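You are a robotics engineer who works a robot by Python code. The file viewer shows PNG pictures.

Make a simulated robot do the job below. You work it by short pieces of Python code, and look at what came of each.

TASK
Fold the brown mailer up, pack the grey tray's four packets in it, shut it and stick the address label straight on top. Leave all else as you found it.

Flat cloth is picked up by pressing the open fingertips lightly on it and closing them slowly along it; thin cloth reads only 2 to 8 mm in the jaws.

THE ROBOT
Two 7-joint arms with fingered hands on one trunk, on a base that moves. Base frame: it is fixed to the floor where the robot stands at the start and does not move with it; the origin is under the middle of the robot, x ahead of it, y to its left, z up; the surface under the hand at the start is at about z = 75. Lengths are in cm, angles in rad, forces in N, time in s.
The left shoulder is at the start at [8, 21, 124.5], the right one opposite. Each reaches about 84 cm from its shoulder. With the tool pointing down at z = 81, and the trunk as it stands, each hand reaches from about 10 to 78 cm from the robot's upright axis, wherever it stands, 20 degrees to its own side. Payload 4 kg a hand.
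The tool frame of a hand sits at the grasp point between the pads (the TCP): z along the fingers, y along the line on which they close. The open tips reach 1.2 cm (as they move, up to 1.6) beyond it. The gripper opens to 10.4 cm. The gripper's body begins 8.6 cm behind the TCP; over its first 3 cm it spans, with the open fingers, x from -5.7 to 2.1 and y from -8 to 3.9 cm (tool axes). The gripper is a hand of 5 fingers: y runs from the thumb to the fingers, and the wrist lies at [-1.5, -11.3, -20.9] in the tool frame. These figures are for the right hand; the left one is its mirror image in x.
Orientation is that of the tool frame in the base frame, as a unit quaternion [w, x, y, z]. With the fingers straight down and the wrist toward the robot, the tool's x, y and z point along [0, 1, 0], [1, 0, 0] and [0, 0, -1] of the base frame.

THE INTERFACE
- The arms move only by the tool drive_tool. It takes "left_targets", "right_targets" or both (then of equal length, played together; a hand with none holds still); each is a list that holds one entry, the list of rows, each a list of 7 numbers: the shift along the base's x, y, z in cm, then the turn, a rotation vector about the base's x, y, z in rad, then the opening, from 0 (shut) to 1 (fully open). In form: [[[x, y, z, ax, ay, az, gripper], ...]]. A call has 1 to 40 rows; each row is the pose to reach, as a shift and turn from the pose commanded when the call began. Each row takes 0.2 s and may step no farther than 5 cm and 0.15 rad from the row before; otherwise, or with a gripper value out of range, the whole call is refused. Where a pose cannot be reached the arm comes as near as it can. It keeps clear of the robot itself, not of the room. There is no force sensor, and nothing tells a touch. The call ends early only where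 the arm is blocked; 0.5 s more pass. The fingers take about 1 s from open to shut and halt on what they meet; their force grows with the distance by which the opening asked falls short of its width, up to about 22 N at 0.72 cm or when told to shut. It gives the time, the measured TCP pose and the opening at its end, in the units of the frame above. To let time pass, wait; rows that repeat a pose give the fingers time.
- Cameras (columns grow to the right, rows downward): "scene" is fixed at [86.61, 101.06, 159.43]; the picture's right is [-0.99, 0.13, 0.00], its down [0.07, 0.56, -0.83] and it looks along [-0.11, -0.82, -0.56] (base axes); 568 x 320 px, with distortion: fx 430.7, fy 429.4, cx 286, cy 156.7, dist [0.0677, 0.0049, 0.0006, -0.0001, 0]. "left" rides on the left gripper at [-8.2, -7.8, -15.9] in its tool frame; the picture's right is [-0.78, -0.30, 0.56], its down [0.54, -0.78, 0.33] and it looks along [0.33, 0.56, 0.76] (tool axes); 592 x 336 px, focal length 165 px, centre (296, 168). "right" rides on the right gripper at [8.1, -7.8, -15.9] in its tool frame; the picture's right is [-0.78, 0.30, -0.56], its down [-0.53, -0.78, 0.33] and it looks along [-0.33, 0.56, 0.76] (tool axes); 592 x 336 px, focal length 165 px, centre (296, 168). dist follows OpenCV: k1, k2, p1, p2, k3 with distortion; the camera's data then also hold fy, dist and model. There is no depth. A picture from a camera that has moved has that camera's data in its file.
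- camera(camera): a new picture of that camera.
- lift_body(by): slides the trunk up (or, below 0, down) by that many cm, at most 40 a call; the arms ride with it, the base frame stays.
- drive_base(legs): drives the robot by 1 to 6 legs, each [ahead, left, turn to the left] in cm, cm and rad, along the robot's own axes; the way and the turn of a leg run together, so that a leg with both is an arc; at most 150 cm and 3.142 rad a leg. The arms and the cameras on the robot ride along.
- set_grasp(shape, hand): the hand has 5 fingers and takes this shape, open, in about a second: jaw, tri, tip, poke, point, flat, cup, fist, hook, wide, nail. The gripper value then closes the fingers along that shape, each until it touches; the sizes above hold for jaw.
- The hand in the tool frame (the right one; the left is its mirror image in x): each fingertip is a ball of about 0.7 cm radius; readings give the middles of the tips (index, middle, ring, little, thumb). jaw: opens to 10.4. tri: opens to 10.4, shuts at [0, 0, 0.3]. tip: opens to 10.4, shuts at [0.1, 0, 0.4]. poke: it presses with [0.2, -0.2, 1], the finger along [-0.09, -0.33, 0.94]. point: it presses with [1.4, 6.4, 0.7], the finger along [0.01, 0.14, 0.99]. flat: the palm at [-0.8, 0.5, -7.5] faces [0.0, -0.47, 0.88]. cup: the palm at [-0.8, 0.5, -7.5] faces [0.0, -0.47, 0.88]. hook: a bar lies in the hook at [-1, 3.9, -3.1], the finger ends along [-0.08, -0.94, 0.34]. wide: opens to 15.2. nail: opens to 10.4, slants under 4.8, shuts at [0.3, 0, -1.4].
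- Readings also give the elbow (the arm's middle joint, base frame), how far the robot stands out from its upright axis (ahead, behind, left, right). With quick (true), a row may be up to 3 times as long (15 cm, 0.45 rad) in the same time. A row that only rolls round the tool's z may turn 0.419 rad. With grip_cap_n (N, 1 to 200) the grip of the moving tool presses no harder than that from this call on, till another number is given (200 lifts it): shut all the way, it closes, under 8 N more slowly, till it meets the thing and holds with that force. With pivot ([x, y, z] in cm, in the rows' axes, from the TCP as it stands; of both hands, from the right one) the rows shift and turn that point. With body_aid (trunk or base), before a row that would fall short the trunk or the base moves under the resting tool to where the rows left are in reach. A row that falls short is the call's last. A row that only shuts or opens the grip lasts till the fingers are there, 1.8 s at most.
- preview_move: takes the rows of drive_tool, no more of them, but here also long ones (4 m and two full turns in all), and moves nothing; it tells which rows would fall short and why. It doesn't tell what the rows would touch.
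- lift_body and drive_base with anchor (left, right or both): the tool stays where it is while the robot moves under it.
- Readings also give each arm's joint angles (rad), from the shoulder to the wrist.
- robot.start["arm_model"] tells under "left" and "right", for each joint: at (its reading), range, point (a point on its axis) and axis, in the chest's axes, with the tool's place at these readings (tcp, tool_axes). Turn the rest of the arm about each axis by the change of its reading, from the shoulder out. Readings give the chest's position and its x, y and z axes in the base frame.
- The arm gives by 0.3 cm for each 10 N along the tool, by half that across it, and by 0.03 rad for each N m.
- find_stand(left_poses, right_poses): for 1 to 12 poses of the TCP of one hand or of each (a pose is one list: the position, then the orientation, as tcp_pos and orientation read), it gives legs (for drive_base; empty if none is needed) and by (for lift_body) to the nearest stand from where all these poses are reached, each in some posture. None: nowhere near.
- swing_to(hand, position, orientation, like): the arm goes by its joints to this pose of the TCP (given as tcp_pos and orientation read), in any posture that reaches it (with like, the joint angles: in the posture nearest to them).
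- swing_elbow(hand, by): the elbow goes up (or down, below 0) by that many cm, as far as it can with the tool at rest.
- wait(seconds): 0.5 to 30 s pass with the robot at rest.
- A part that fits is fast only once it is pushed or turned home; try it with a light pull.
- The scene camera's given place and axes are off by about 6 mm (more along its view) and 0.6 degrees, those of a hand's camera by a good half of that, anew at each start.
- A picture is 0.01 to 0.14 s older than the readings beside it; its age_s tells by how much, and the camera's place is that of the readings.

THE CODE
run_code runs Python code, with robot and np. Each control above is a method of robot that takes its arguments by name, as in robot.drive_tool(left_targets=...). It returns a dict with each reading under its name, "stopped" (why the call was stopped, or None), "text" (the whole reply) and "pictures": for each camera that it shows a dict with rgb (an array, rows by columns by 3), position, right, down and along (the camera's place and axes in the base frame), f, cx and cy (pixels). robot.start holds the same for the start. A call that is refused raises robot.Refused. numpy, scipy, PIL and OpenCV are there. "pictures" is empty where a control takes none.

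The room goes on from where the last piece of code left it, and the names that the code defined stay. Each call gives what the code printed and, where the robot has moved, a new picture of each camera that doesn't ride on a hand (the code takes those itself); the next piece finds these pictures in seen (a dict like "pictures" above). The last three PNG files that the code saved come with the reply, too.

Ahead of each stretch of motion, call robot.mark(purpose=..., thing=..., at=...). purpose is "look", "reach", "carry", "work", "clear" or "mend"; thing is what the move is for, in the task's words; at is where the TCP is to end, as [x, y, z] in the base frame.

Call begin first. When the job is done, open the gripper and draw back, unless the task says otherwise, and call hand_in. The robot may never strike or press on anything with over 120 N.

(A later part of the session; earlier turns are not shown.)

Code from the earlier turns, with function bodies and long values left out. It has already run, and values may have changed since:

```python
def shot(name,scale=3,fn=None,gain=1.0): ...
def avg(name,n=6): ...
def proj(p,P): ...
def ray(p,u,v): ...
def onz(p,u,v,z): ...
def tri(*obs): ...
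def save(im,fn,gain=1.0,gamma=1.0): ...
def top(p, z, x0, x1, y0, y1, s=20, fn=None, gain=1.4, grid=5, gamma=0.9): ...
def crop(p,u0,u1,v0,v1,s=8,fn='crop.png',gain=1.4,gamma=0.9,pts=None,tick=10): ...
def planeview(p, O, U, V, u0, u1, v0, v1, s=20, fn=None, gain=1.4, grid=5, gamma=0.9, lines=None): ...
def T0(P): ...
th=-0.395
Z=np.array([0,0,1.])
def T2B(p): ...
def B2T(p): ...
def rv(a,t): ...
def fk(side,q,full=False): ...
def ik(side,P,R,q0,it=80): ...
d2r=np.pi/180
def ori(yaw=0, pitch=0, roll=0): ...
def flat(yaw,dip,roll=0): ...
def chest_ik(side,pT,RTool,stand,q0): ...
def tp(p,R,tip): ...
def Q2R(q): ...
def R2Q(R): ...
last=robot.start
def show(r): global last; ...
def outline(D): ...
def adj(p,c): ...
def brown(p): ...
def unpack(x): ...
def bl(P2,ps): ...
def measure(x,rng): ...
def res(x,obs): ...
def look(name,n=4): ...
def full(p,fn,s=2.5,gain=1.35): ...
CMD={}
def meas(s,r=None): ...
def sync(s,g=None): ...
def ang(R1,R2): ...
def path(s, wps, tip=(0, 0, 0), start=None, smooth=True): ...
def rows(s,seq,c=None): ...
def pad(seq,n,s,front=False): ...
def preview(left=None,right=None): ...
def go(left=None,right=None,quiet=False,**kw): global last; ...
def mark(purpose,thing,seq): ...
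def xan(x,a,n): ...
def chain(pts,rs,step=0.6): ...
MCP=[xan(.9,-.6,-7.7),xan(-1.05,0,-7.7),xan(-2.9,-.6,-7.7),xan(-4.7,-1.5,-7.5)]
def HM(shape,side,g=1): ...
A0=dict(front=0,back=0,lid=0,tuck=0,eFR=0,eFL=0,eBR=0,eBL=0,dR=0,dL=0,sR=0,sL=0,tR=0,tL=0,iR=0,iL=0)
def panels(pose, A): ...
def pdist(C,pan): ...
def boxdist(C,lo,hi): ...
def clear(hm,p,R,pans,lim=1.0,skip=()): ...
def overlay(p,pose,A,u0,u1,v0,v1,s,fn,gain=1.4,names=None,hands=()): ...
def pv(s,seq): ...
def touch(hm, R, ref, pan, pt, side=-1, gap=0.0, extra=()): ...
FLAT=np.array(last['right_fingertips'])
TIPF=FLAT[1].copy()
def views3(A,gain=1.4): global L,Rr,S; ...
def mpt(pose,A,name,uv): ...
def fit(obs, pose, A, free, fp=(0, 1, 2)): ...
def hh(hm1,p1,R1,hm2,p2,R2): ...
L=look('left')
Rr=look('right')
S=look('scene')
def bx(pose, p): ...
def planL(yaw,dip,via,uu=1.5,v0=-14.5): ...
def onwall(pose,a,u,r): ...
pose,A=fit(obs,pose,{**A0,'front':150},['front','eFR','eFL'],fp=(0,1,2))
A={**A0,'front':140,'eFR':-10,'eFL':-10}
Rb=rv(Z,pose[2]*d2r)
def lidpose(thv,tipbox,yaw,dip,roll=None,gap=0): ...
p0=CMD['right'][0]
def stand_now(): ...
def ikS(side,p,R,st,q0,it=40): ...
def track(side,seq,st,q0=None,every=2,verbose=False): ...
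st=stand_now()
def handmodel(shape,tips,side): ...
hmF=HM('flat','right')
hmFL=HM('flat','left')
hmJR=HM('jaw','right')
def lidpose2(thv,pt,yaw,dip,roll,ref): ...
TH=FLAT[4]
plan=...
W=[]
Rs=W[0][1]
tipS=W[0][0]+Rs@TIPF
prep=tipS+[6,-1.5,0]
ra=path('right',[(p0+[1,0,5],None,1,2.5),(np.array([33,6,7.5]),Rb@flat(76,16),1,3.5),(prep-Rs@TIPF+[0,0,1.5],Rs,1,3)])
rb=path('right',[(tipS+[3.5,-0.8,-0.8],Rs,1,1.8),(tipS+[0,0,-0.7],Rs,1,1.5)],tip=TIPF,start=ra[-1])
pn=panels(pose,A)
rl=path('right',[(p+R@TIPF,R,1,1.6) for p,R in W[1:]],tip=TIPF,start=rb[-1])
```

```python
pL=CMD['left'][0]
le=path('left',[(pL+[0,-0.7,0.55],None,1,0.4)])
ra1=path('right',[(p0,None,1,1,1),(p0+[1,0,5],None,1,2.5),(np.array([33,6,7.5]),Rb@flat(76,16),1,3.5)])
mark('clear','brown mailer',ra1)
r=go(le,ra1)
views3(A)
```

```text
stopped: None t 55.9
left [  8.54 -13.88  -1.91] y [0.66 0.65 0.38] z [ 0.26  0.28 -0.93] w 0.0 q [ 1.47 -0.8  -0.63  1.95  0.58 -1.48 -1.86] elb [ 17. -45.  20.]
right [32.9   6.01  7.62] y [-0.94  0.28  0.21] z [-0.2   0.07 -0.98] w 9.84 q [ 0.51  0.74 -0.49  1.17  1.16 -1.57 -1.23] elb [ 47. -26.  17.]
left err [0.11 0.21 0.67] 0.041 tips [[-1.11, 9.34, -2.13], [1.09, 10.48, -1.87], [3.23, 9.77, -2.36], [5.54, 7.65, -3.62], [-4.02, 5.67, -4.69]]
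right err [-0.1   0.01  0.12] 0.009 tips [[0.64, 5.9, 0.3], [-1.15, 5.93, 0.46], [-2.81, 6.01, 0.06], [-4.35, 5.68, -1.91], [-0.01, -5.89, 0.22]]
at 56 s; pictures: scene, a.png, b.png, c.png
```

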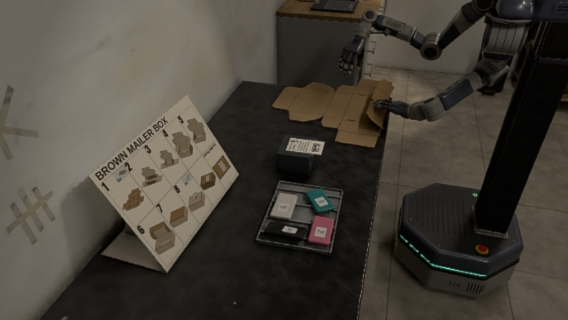

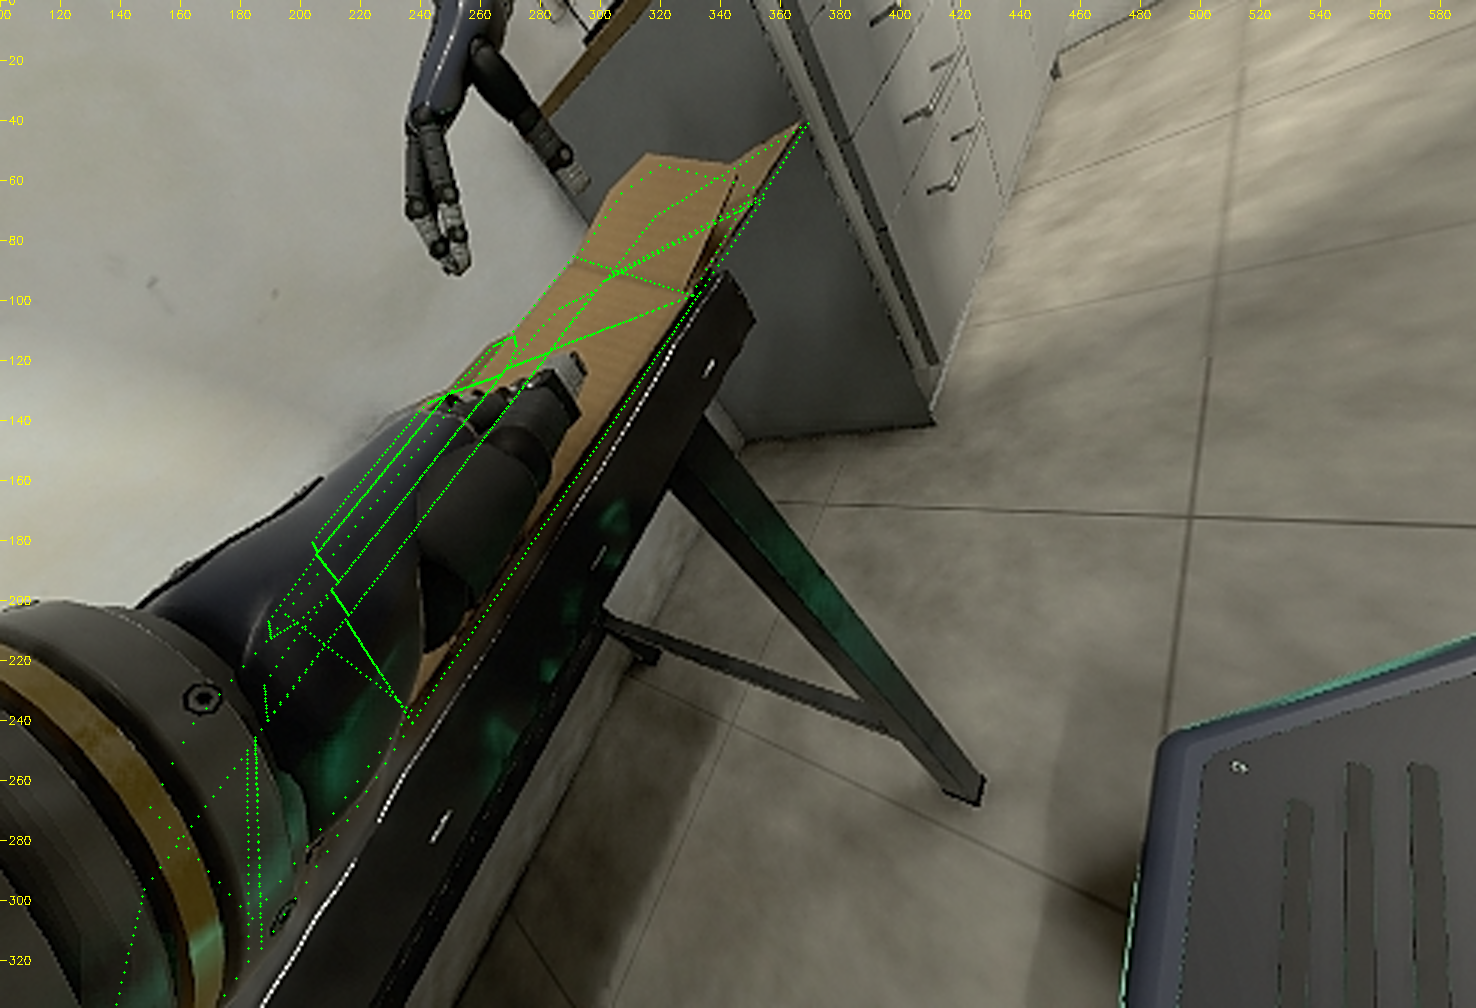

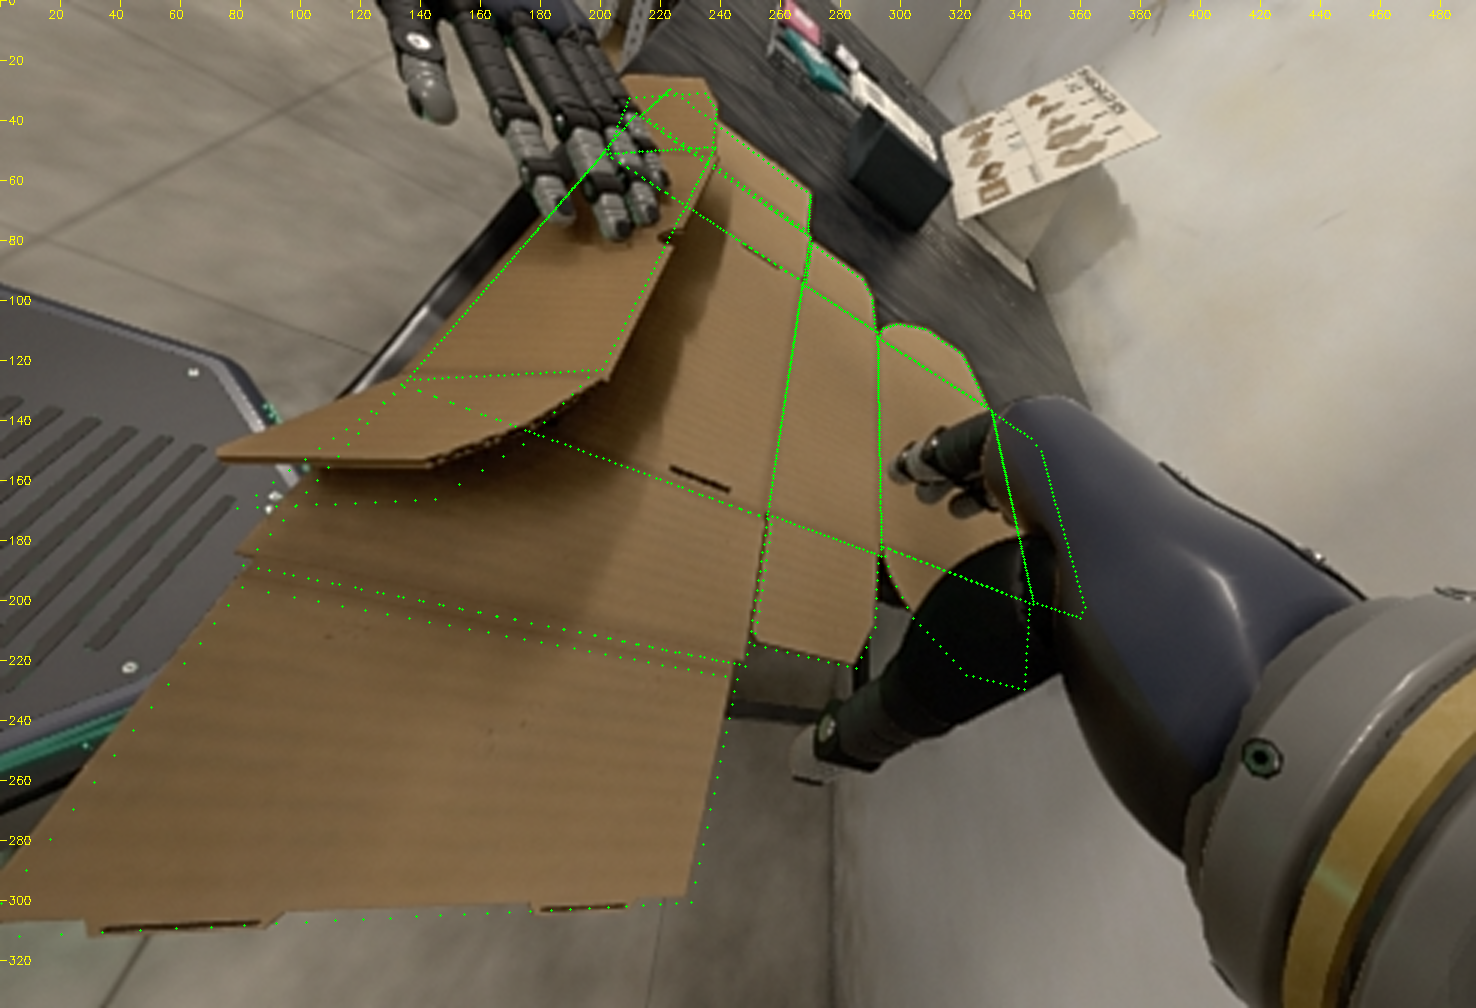

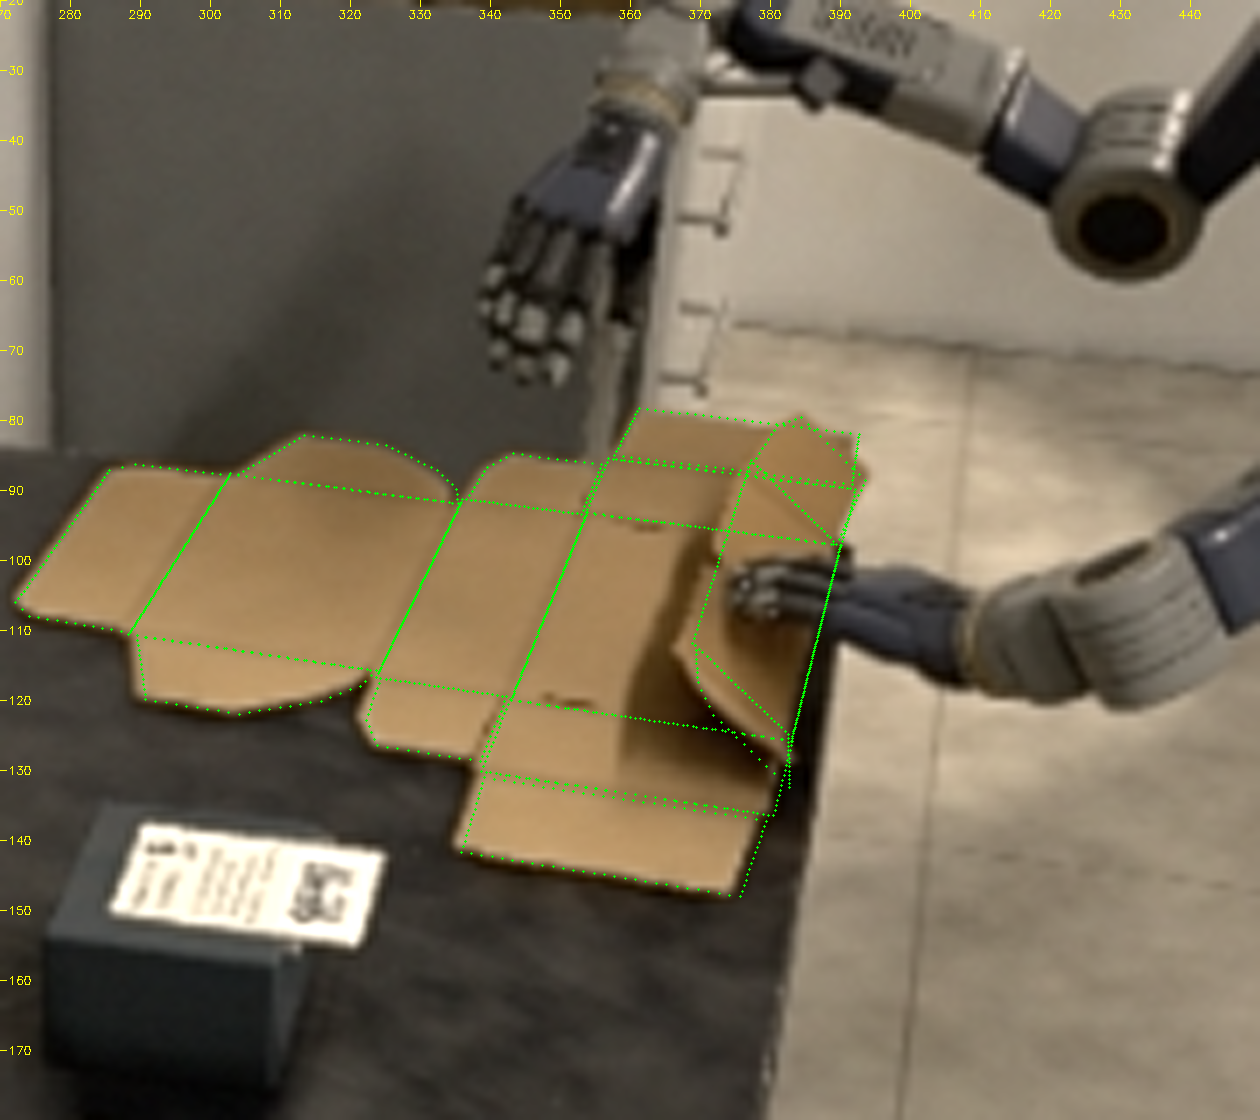

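```python
mark('reach','brown mailer',[CMD['right']])
r=robot.drive_base(legs=[[2.6,-3.8,0.23]],anchor='both');show(r);print(np.round(stand_now(),2))
for s in('left','right'):
    p,R=meas(s);print(s,'err',(p-CMD[s][0]).round(2),round(ang(R,CMD[s][1]),3))
ra2=path('right',[(prep-Rs@TIPF+[0,0,1.5],Rs,1,3)])
print(pv('right',ra2+rb+rl))
views3(A)
```

```text
stopped: None t 58.9
left [  8.53 -13.86  -1.94] y [0.66 0.65 0.38] z [ 0.25  0.28 -0.93] w 0.0 q [ 1.41 -0.75 -0.73  1.91  0.53 -1.56 -1.86] elb [ 19. -43.  19.]
right [33.21  6.05  7.61] y [-0.94  0.28  0.21] z [-0.2   0.06 -0.98] w 9.84 q [ 0.82  0.5  -0.46  1.52  1.08 -1.7  -1.16] elb [ 46. -24.  12.]
[ 19.32 -46.7    0.22 -10.12]
left err [0.1  0.23 0.64] 0.039
right err [0.21 0.05 0.11] 0.007
every row is in reach
at 59 s; pictures: scene, a.png, b.png, c.png
```

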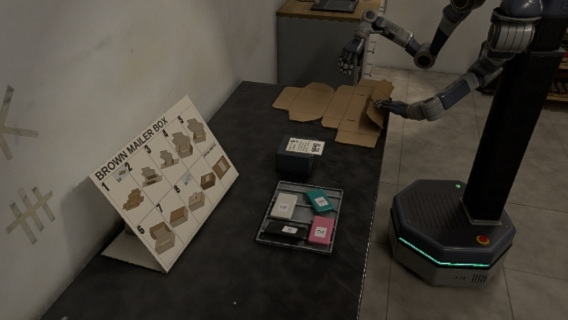

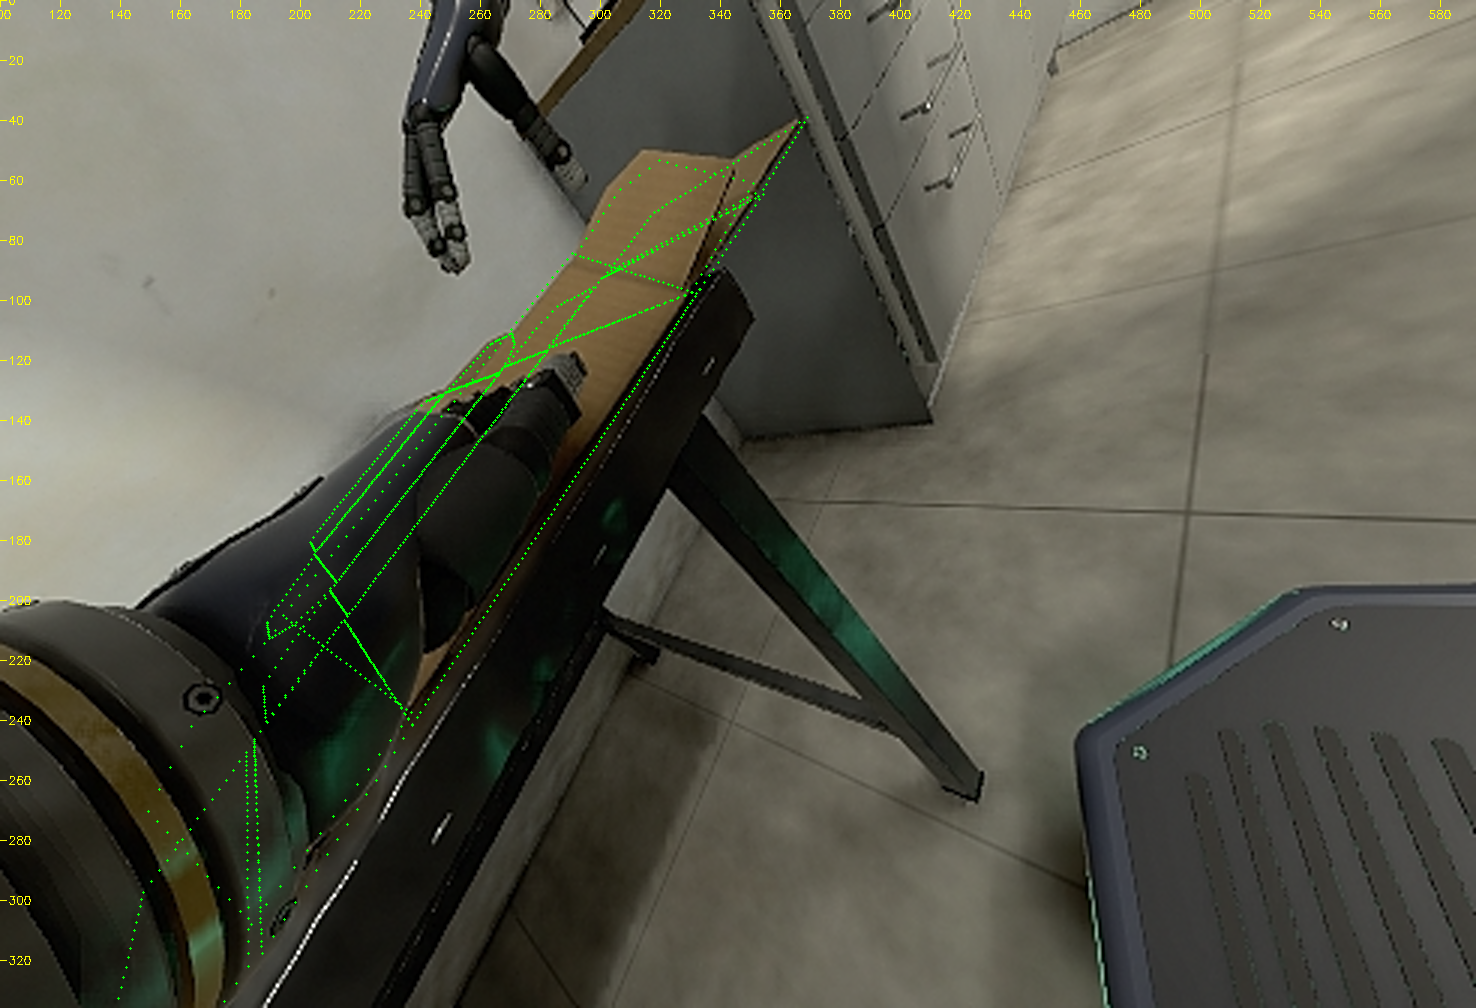

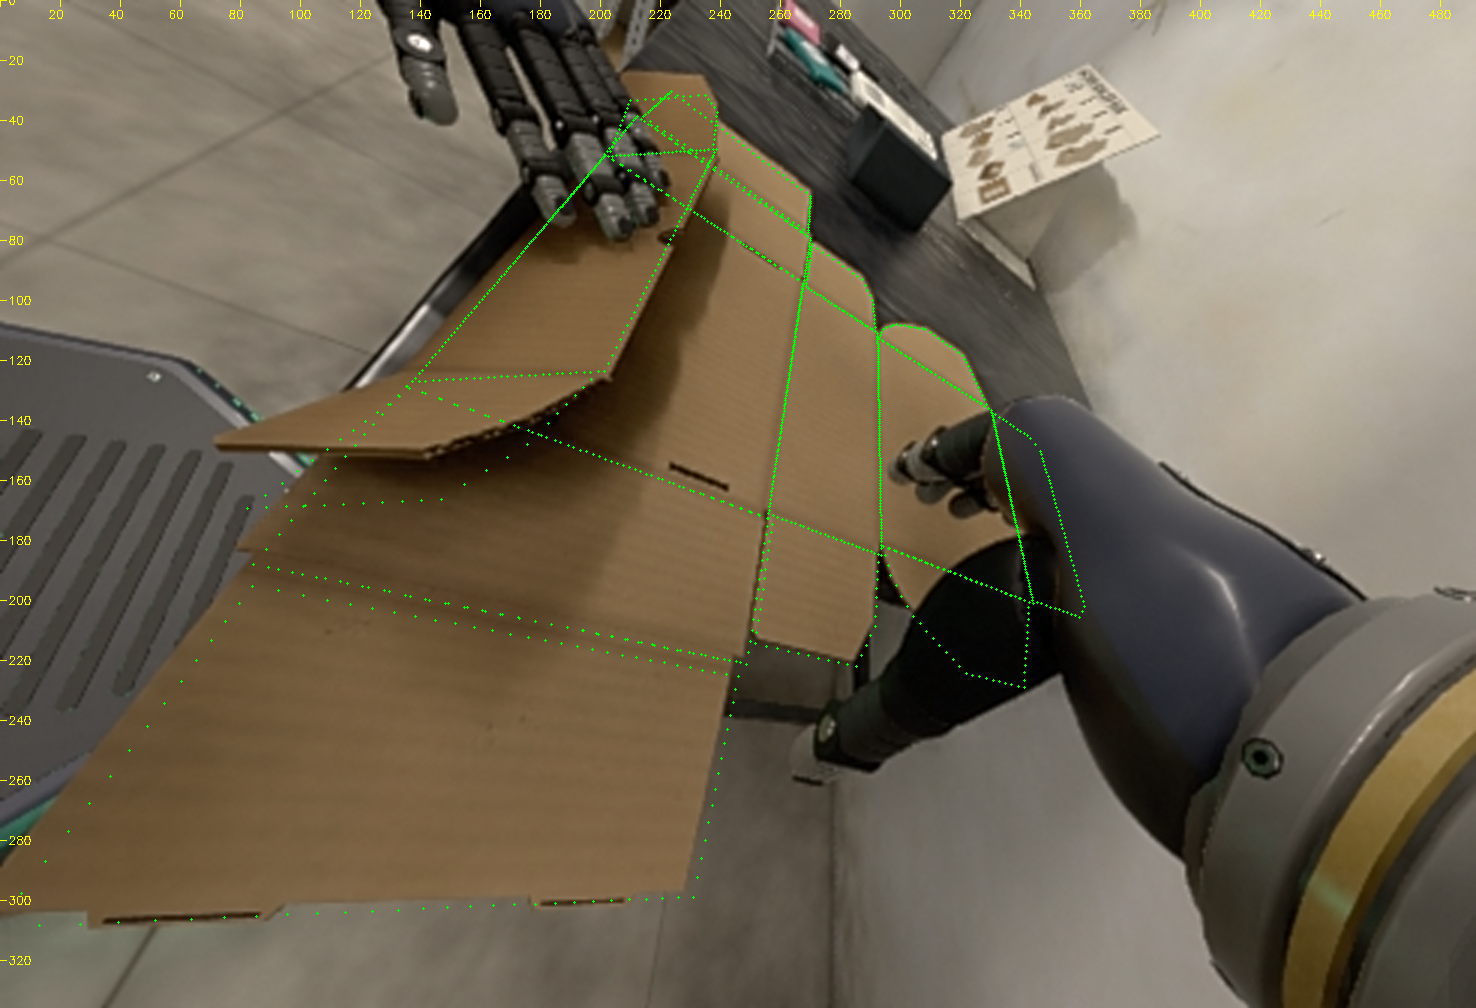

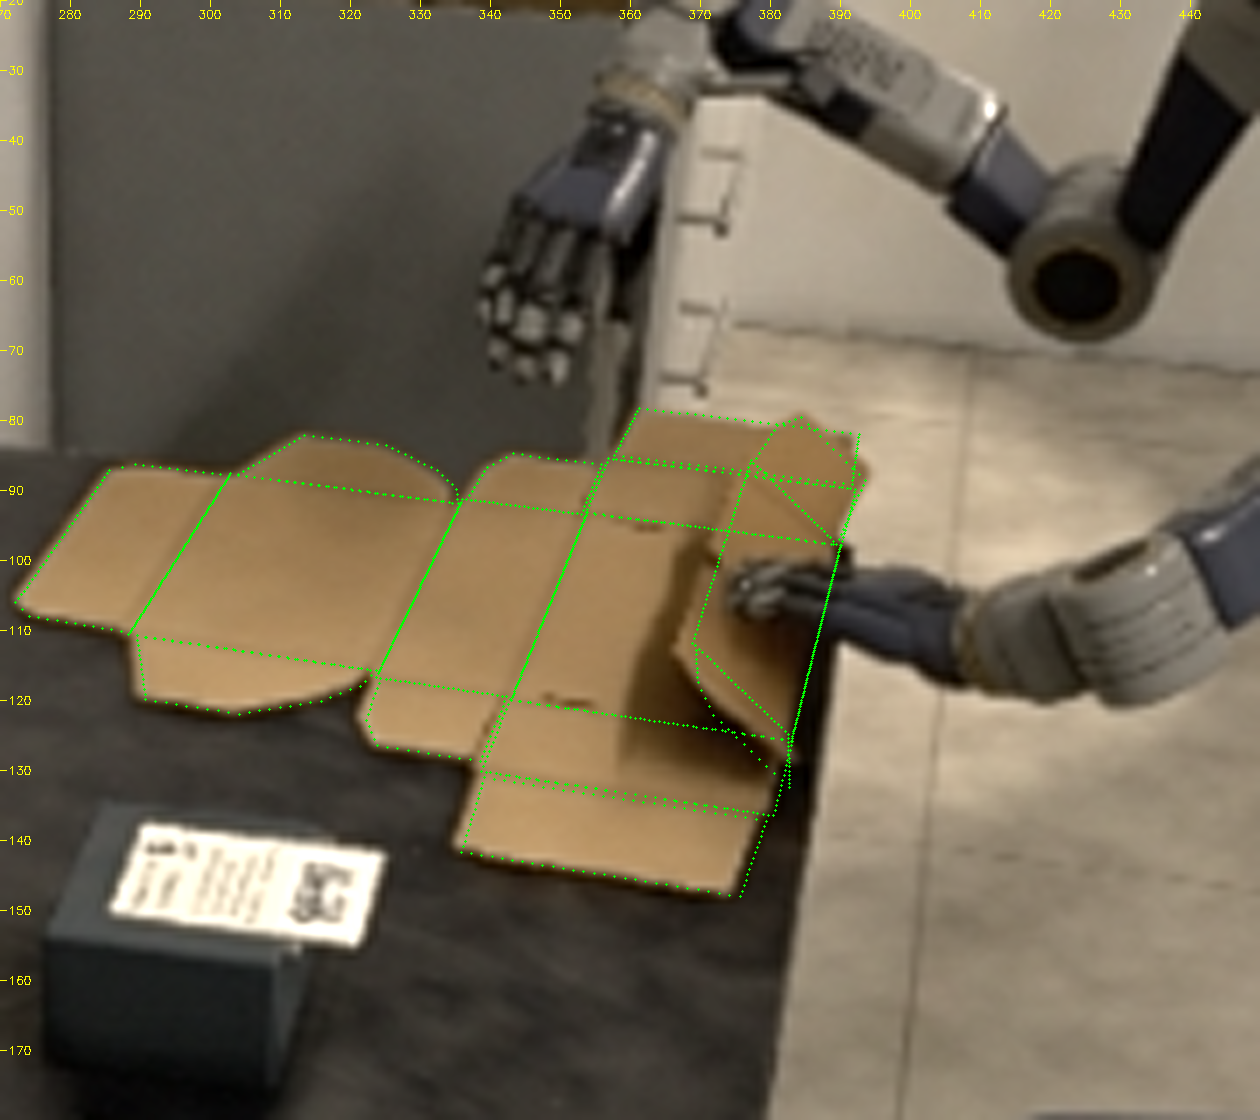

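```python
ra2=path('right',[(prep-Rs@TIPF+[-1,0.5,6],Rs,1,3),(prep-Rs@TIPF+[0,0,0.5],Rs,1,2.5)])
pn=panels(pose,A);print([clear(hmJR,*b[:2],pn,1.5) for b in ra2])
mark('reach','brown mailer',ra2)
go(None,ra2,quiet=True)
r=robot.set_grasp(shape='flat',hand='right')
rb=path('right',[(tipS+[3.5,-0.8,-0.8],Rs,1,1.5),(tipS+[0,0,-0.7],Rs,1,1.5),(W[1][0]+W[1][1]@TIPF+[0.2,0,0.4],W[1][1],1,1.2)],tip=TIPF)
mark('work','brown mailer',rb)
r=go(None,rb)
A['back']=11;views3(A)
```

```text
[[], [], [], [], [], [], []]
stopped: None t 63.8
left [  8.43 -13.7   -1.94] y [0.66 0.65 0.39] z [ 0.26  0.29 -0.92] w 0.0 q [ 1.41 -0.75 -0.72  1.92  0.55 -1.56 -1.87] elb [ 19. -43.  19.]
right [36.54 14.74 -5.69] y [-0.87  0.21  0.45] z [-0.39  0.25 -0.88] w 9.62 q [ 0.7   0.64 -0.27  0.68  1.31 -1.4  -1.94] elb [ 46. -20.  14.]
left err [0.   0.39 0.64] 0.053 tips [[-1.09, 9.28, -2.1], [1.06, 10.71, -1.89], [3.21, 9.89, -2.47], [5.54, 7.65, -3.62], [-4.02, 5.67, -4.69]]
right err [ 0.16  0.09 -0.04] 0.007 tips [[1.22, 9.57, -2.47], [-1.1, 10.54, -1.87], [-3.31, 9.86, -2.43], [-5.47, 7.24, -3.24], [3.98, 5.72, -4.69]]
at 64 s; pictures: scene, a.png, b.png, c.png
```

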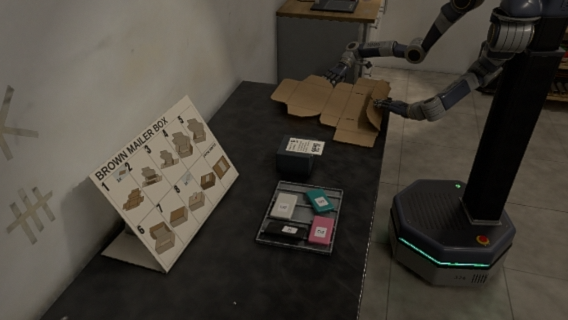

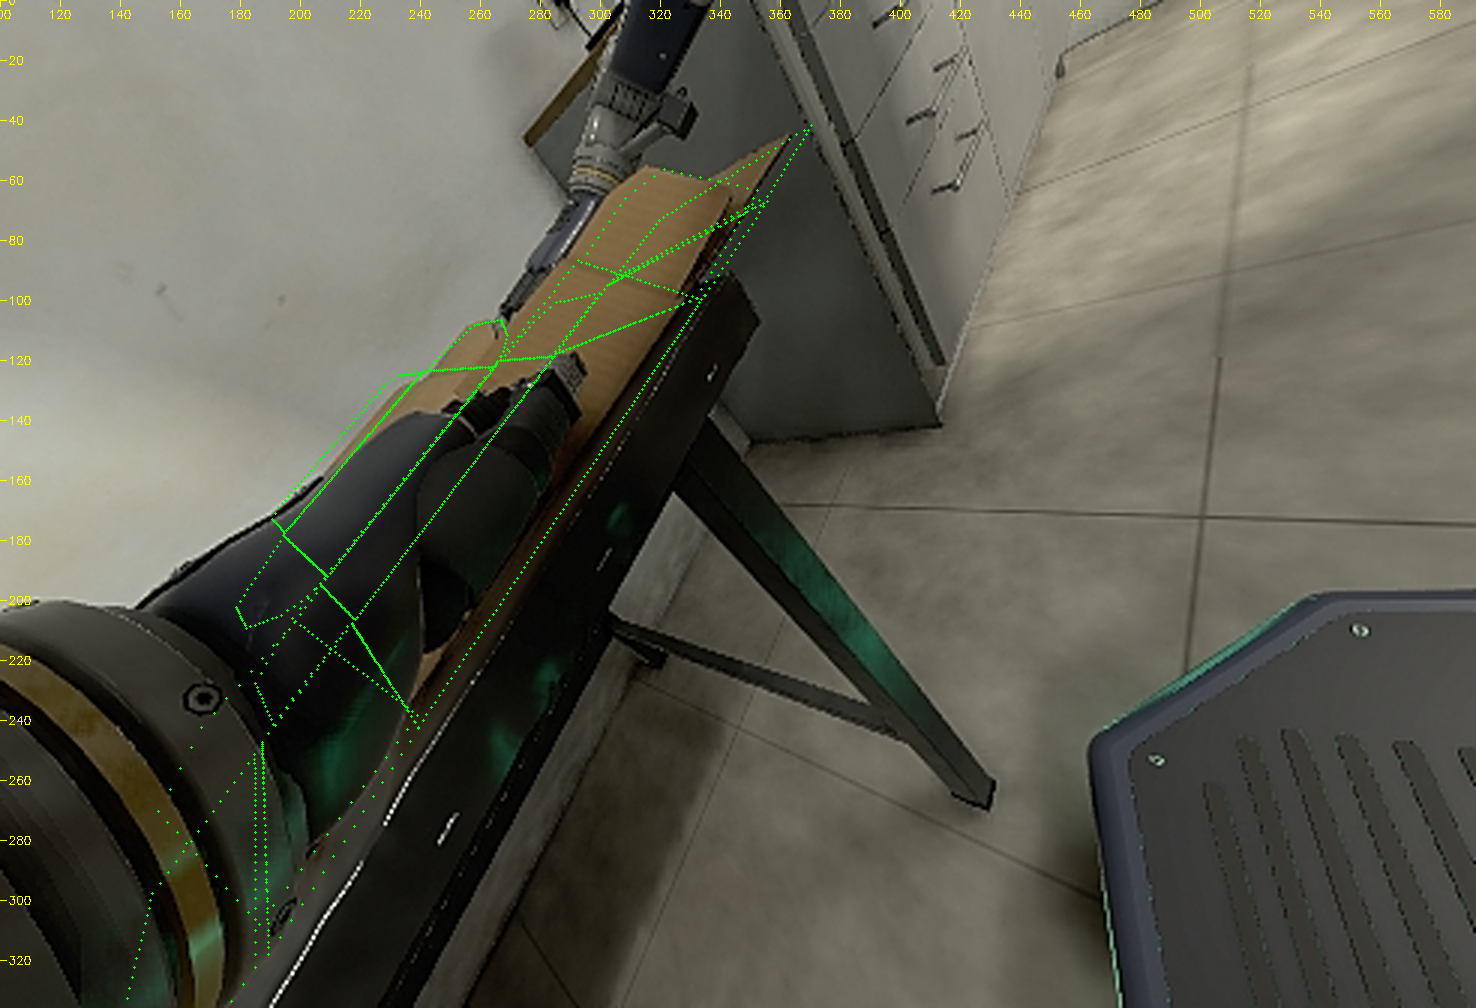

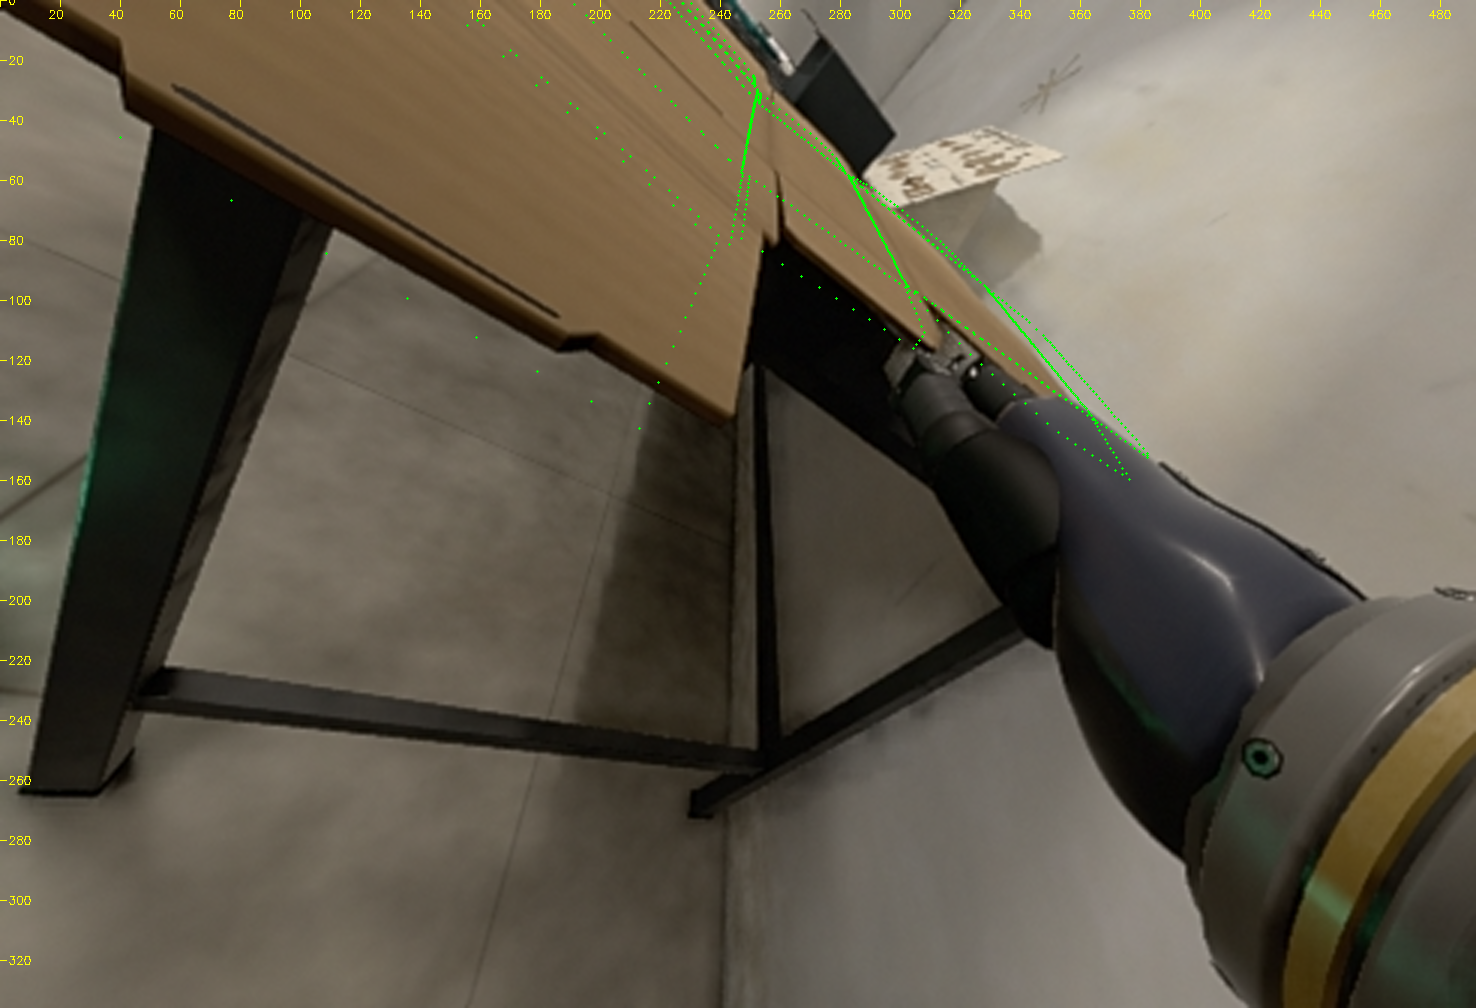

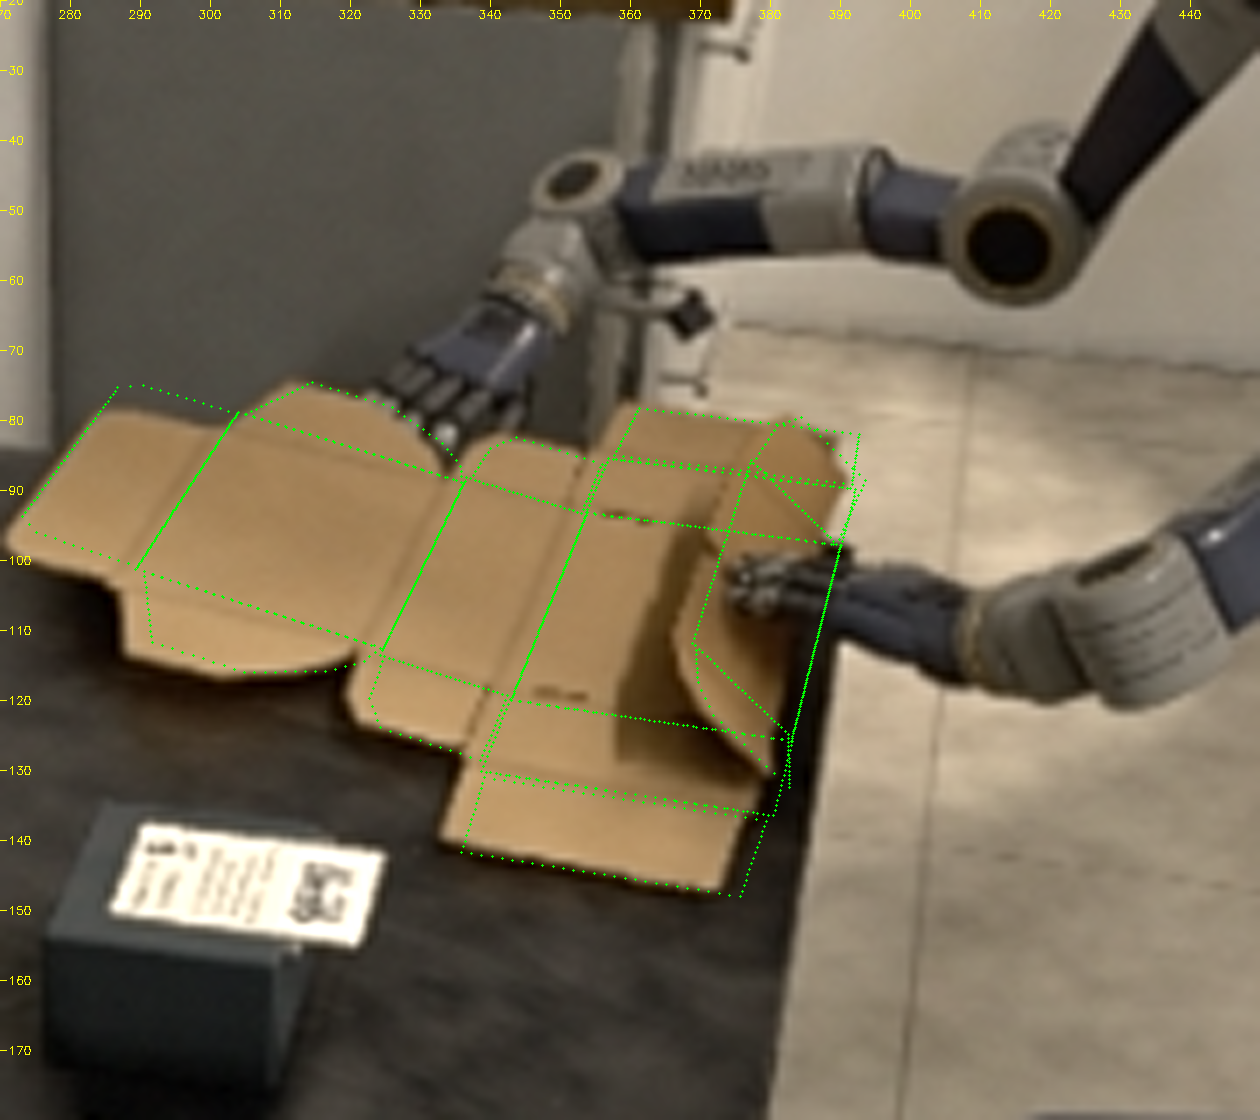

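```python
obs=[(S,'iL',(-28.28,7.1),(332.5,140)),(S,'iL',(-28.28,-7.1),(373,146.5)),(S,'base',(-11.47,4.05),(350,119)),(S,'dL',(-18,27.2),(288,113.5)),(L,'iR',(28.28,-7.1),(363,45)),(Rr,'iR',(28.28,7.1),(245,139)),(Rr,'sR',(20.1,7.75),(259,80))]
pose,A=fit(obs,pose,A,['back','sR'],fp=(0,1,2));A['sR']=0
Rb=rv(Z,pose[2]*d2r);W=[]
for a in plan:
    p,R,pn=lidpose2(*a);W.append((p,R))
rl=path('right',[(p+R@TIPF,R,1,1.6) for p,R in W[2:]],tip=TIPF);print(pv('right',rl))
```

```text
pose [12.87 -1.99 -2.46  0.  ] {'back': np.float64(8.8), 'sR': np.float64(2.0)} res [ 0.3  2.1 -0.5  2.  -0.2  1.9  0.5  0.1  1.  -1.5  0.6 -1.5 -3.1  5.5]
every row is in reach
at 64 s; pictures: scene
```

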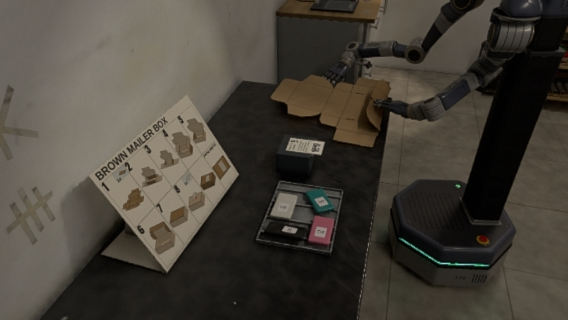

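```python
pose[0]=13.45;W=[]
for a in plan:
    p,R,pn=lidpose2(*a);W.append((p,R))
rl=path('right',[(W[2][0]+W[2][1]@TIPF+[3,-0.3,-0.8],flat(76,2),1,1.5)][:0]+[(p+R@TIPF,R,1,1.6) for p,R in W[2:6]],tip=TIPF)
mark('work','brown mailer',rl)
r=go(None,rl)
A['back']=82;views3(A)
```

```text
stopped: None t 66.7
left [  8.45 -13.76  -1.69] y [0.66 0.64 0.4 ] z [ 0.26  0.31 -0.92] w 0.0 q [ 1.4  -0.76 -0.7   1.92  0.57 -1.57 -1.9 ] elb [ 19. -43.  19.]
right [26.14 12.8   2.56] y [-0.96 -0.12  0.27] z [-0.29  0.24 -0.93] w 9.62 q [ 0.56  0.62 -0.42  1.11  1.18 -1.49 -1.7 ] elb [ 44. -19.  14.]
left err [0.02 0.33 0.89] 0.074 tips [[-1.15, 9.46, -2.12], [1.06, 10.71, -1.89], [3.42, 9.7, -2.28], [5.39, 7.86, -4.09], [-4.02, 5.67, -4.69]]
right err [0.23 0.3  0.18] 0.021 tips [[1.05, 9.38, -2.21], [-0.98, 10.7, -2.17], [-3.31, 9.86, -2.43], [-5.51, 7.25, -3.3], [4.14, 5.68, -4.74]]
at 67 s; pictures: scene, a.png, b.png, c.png
```

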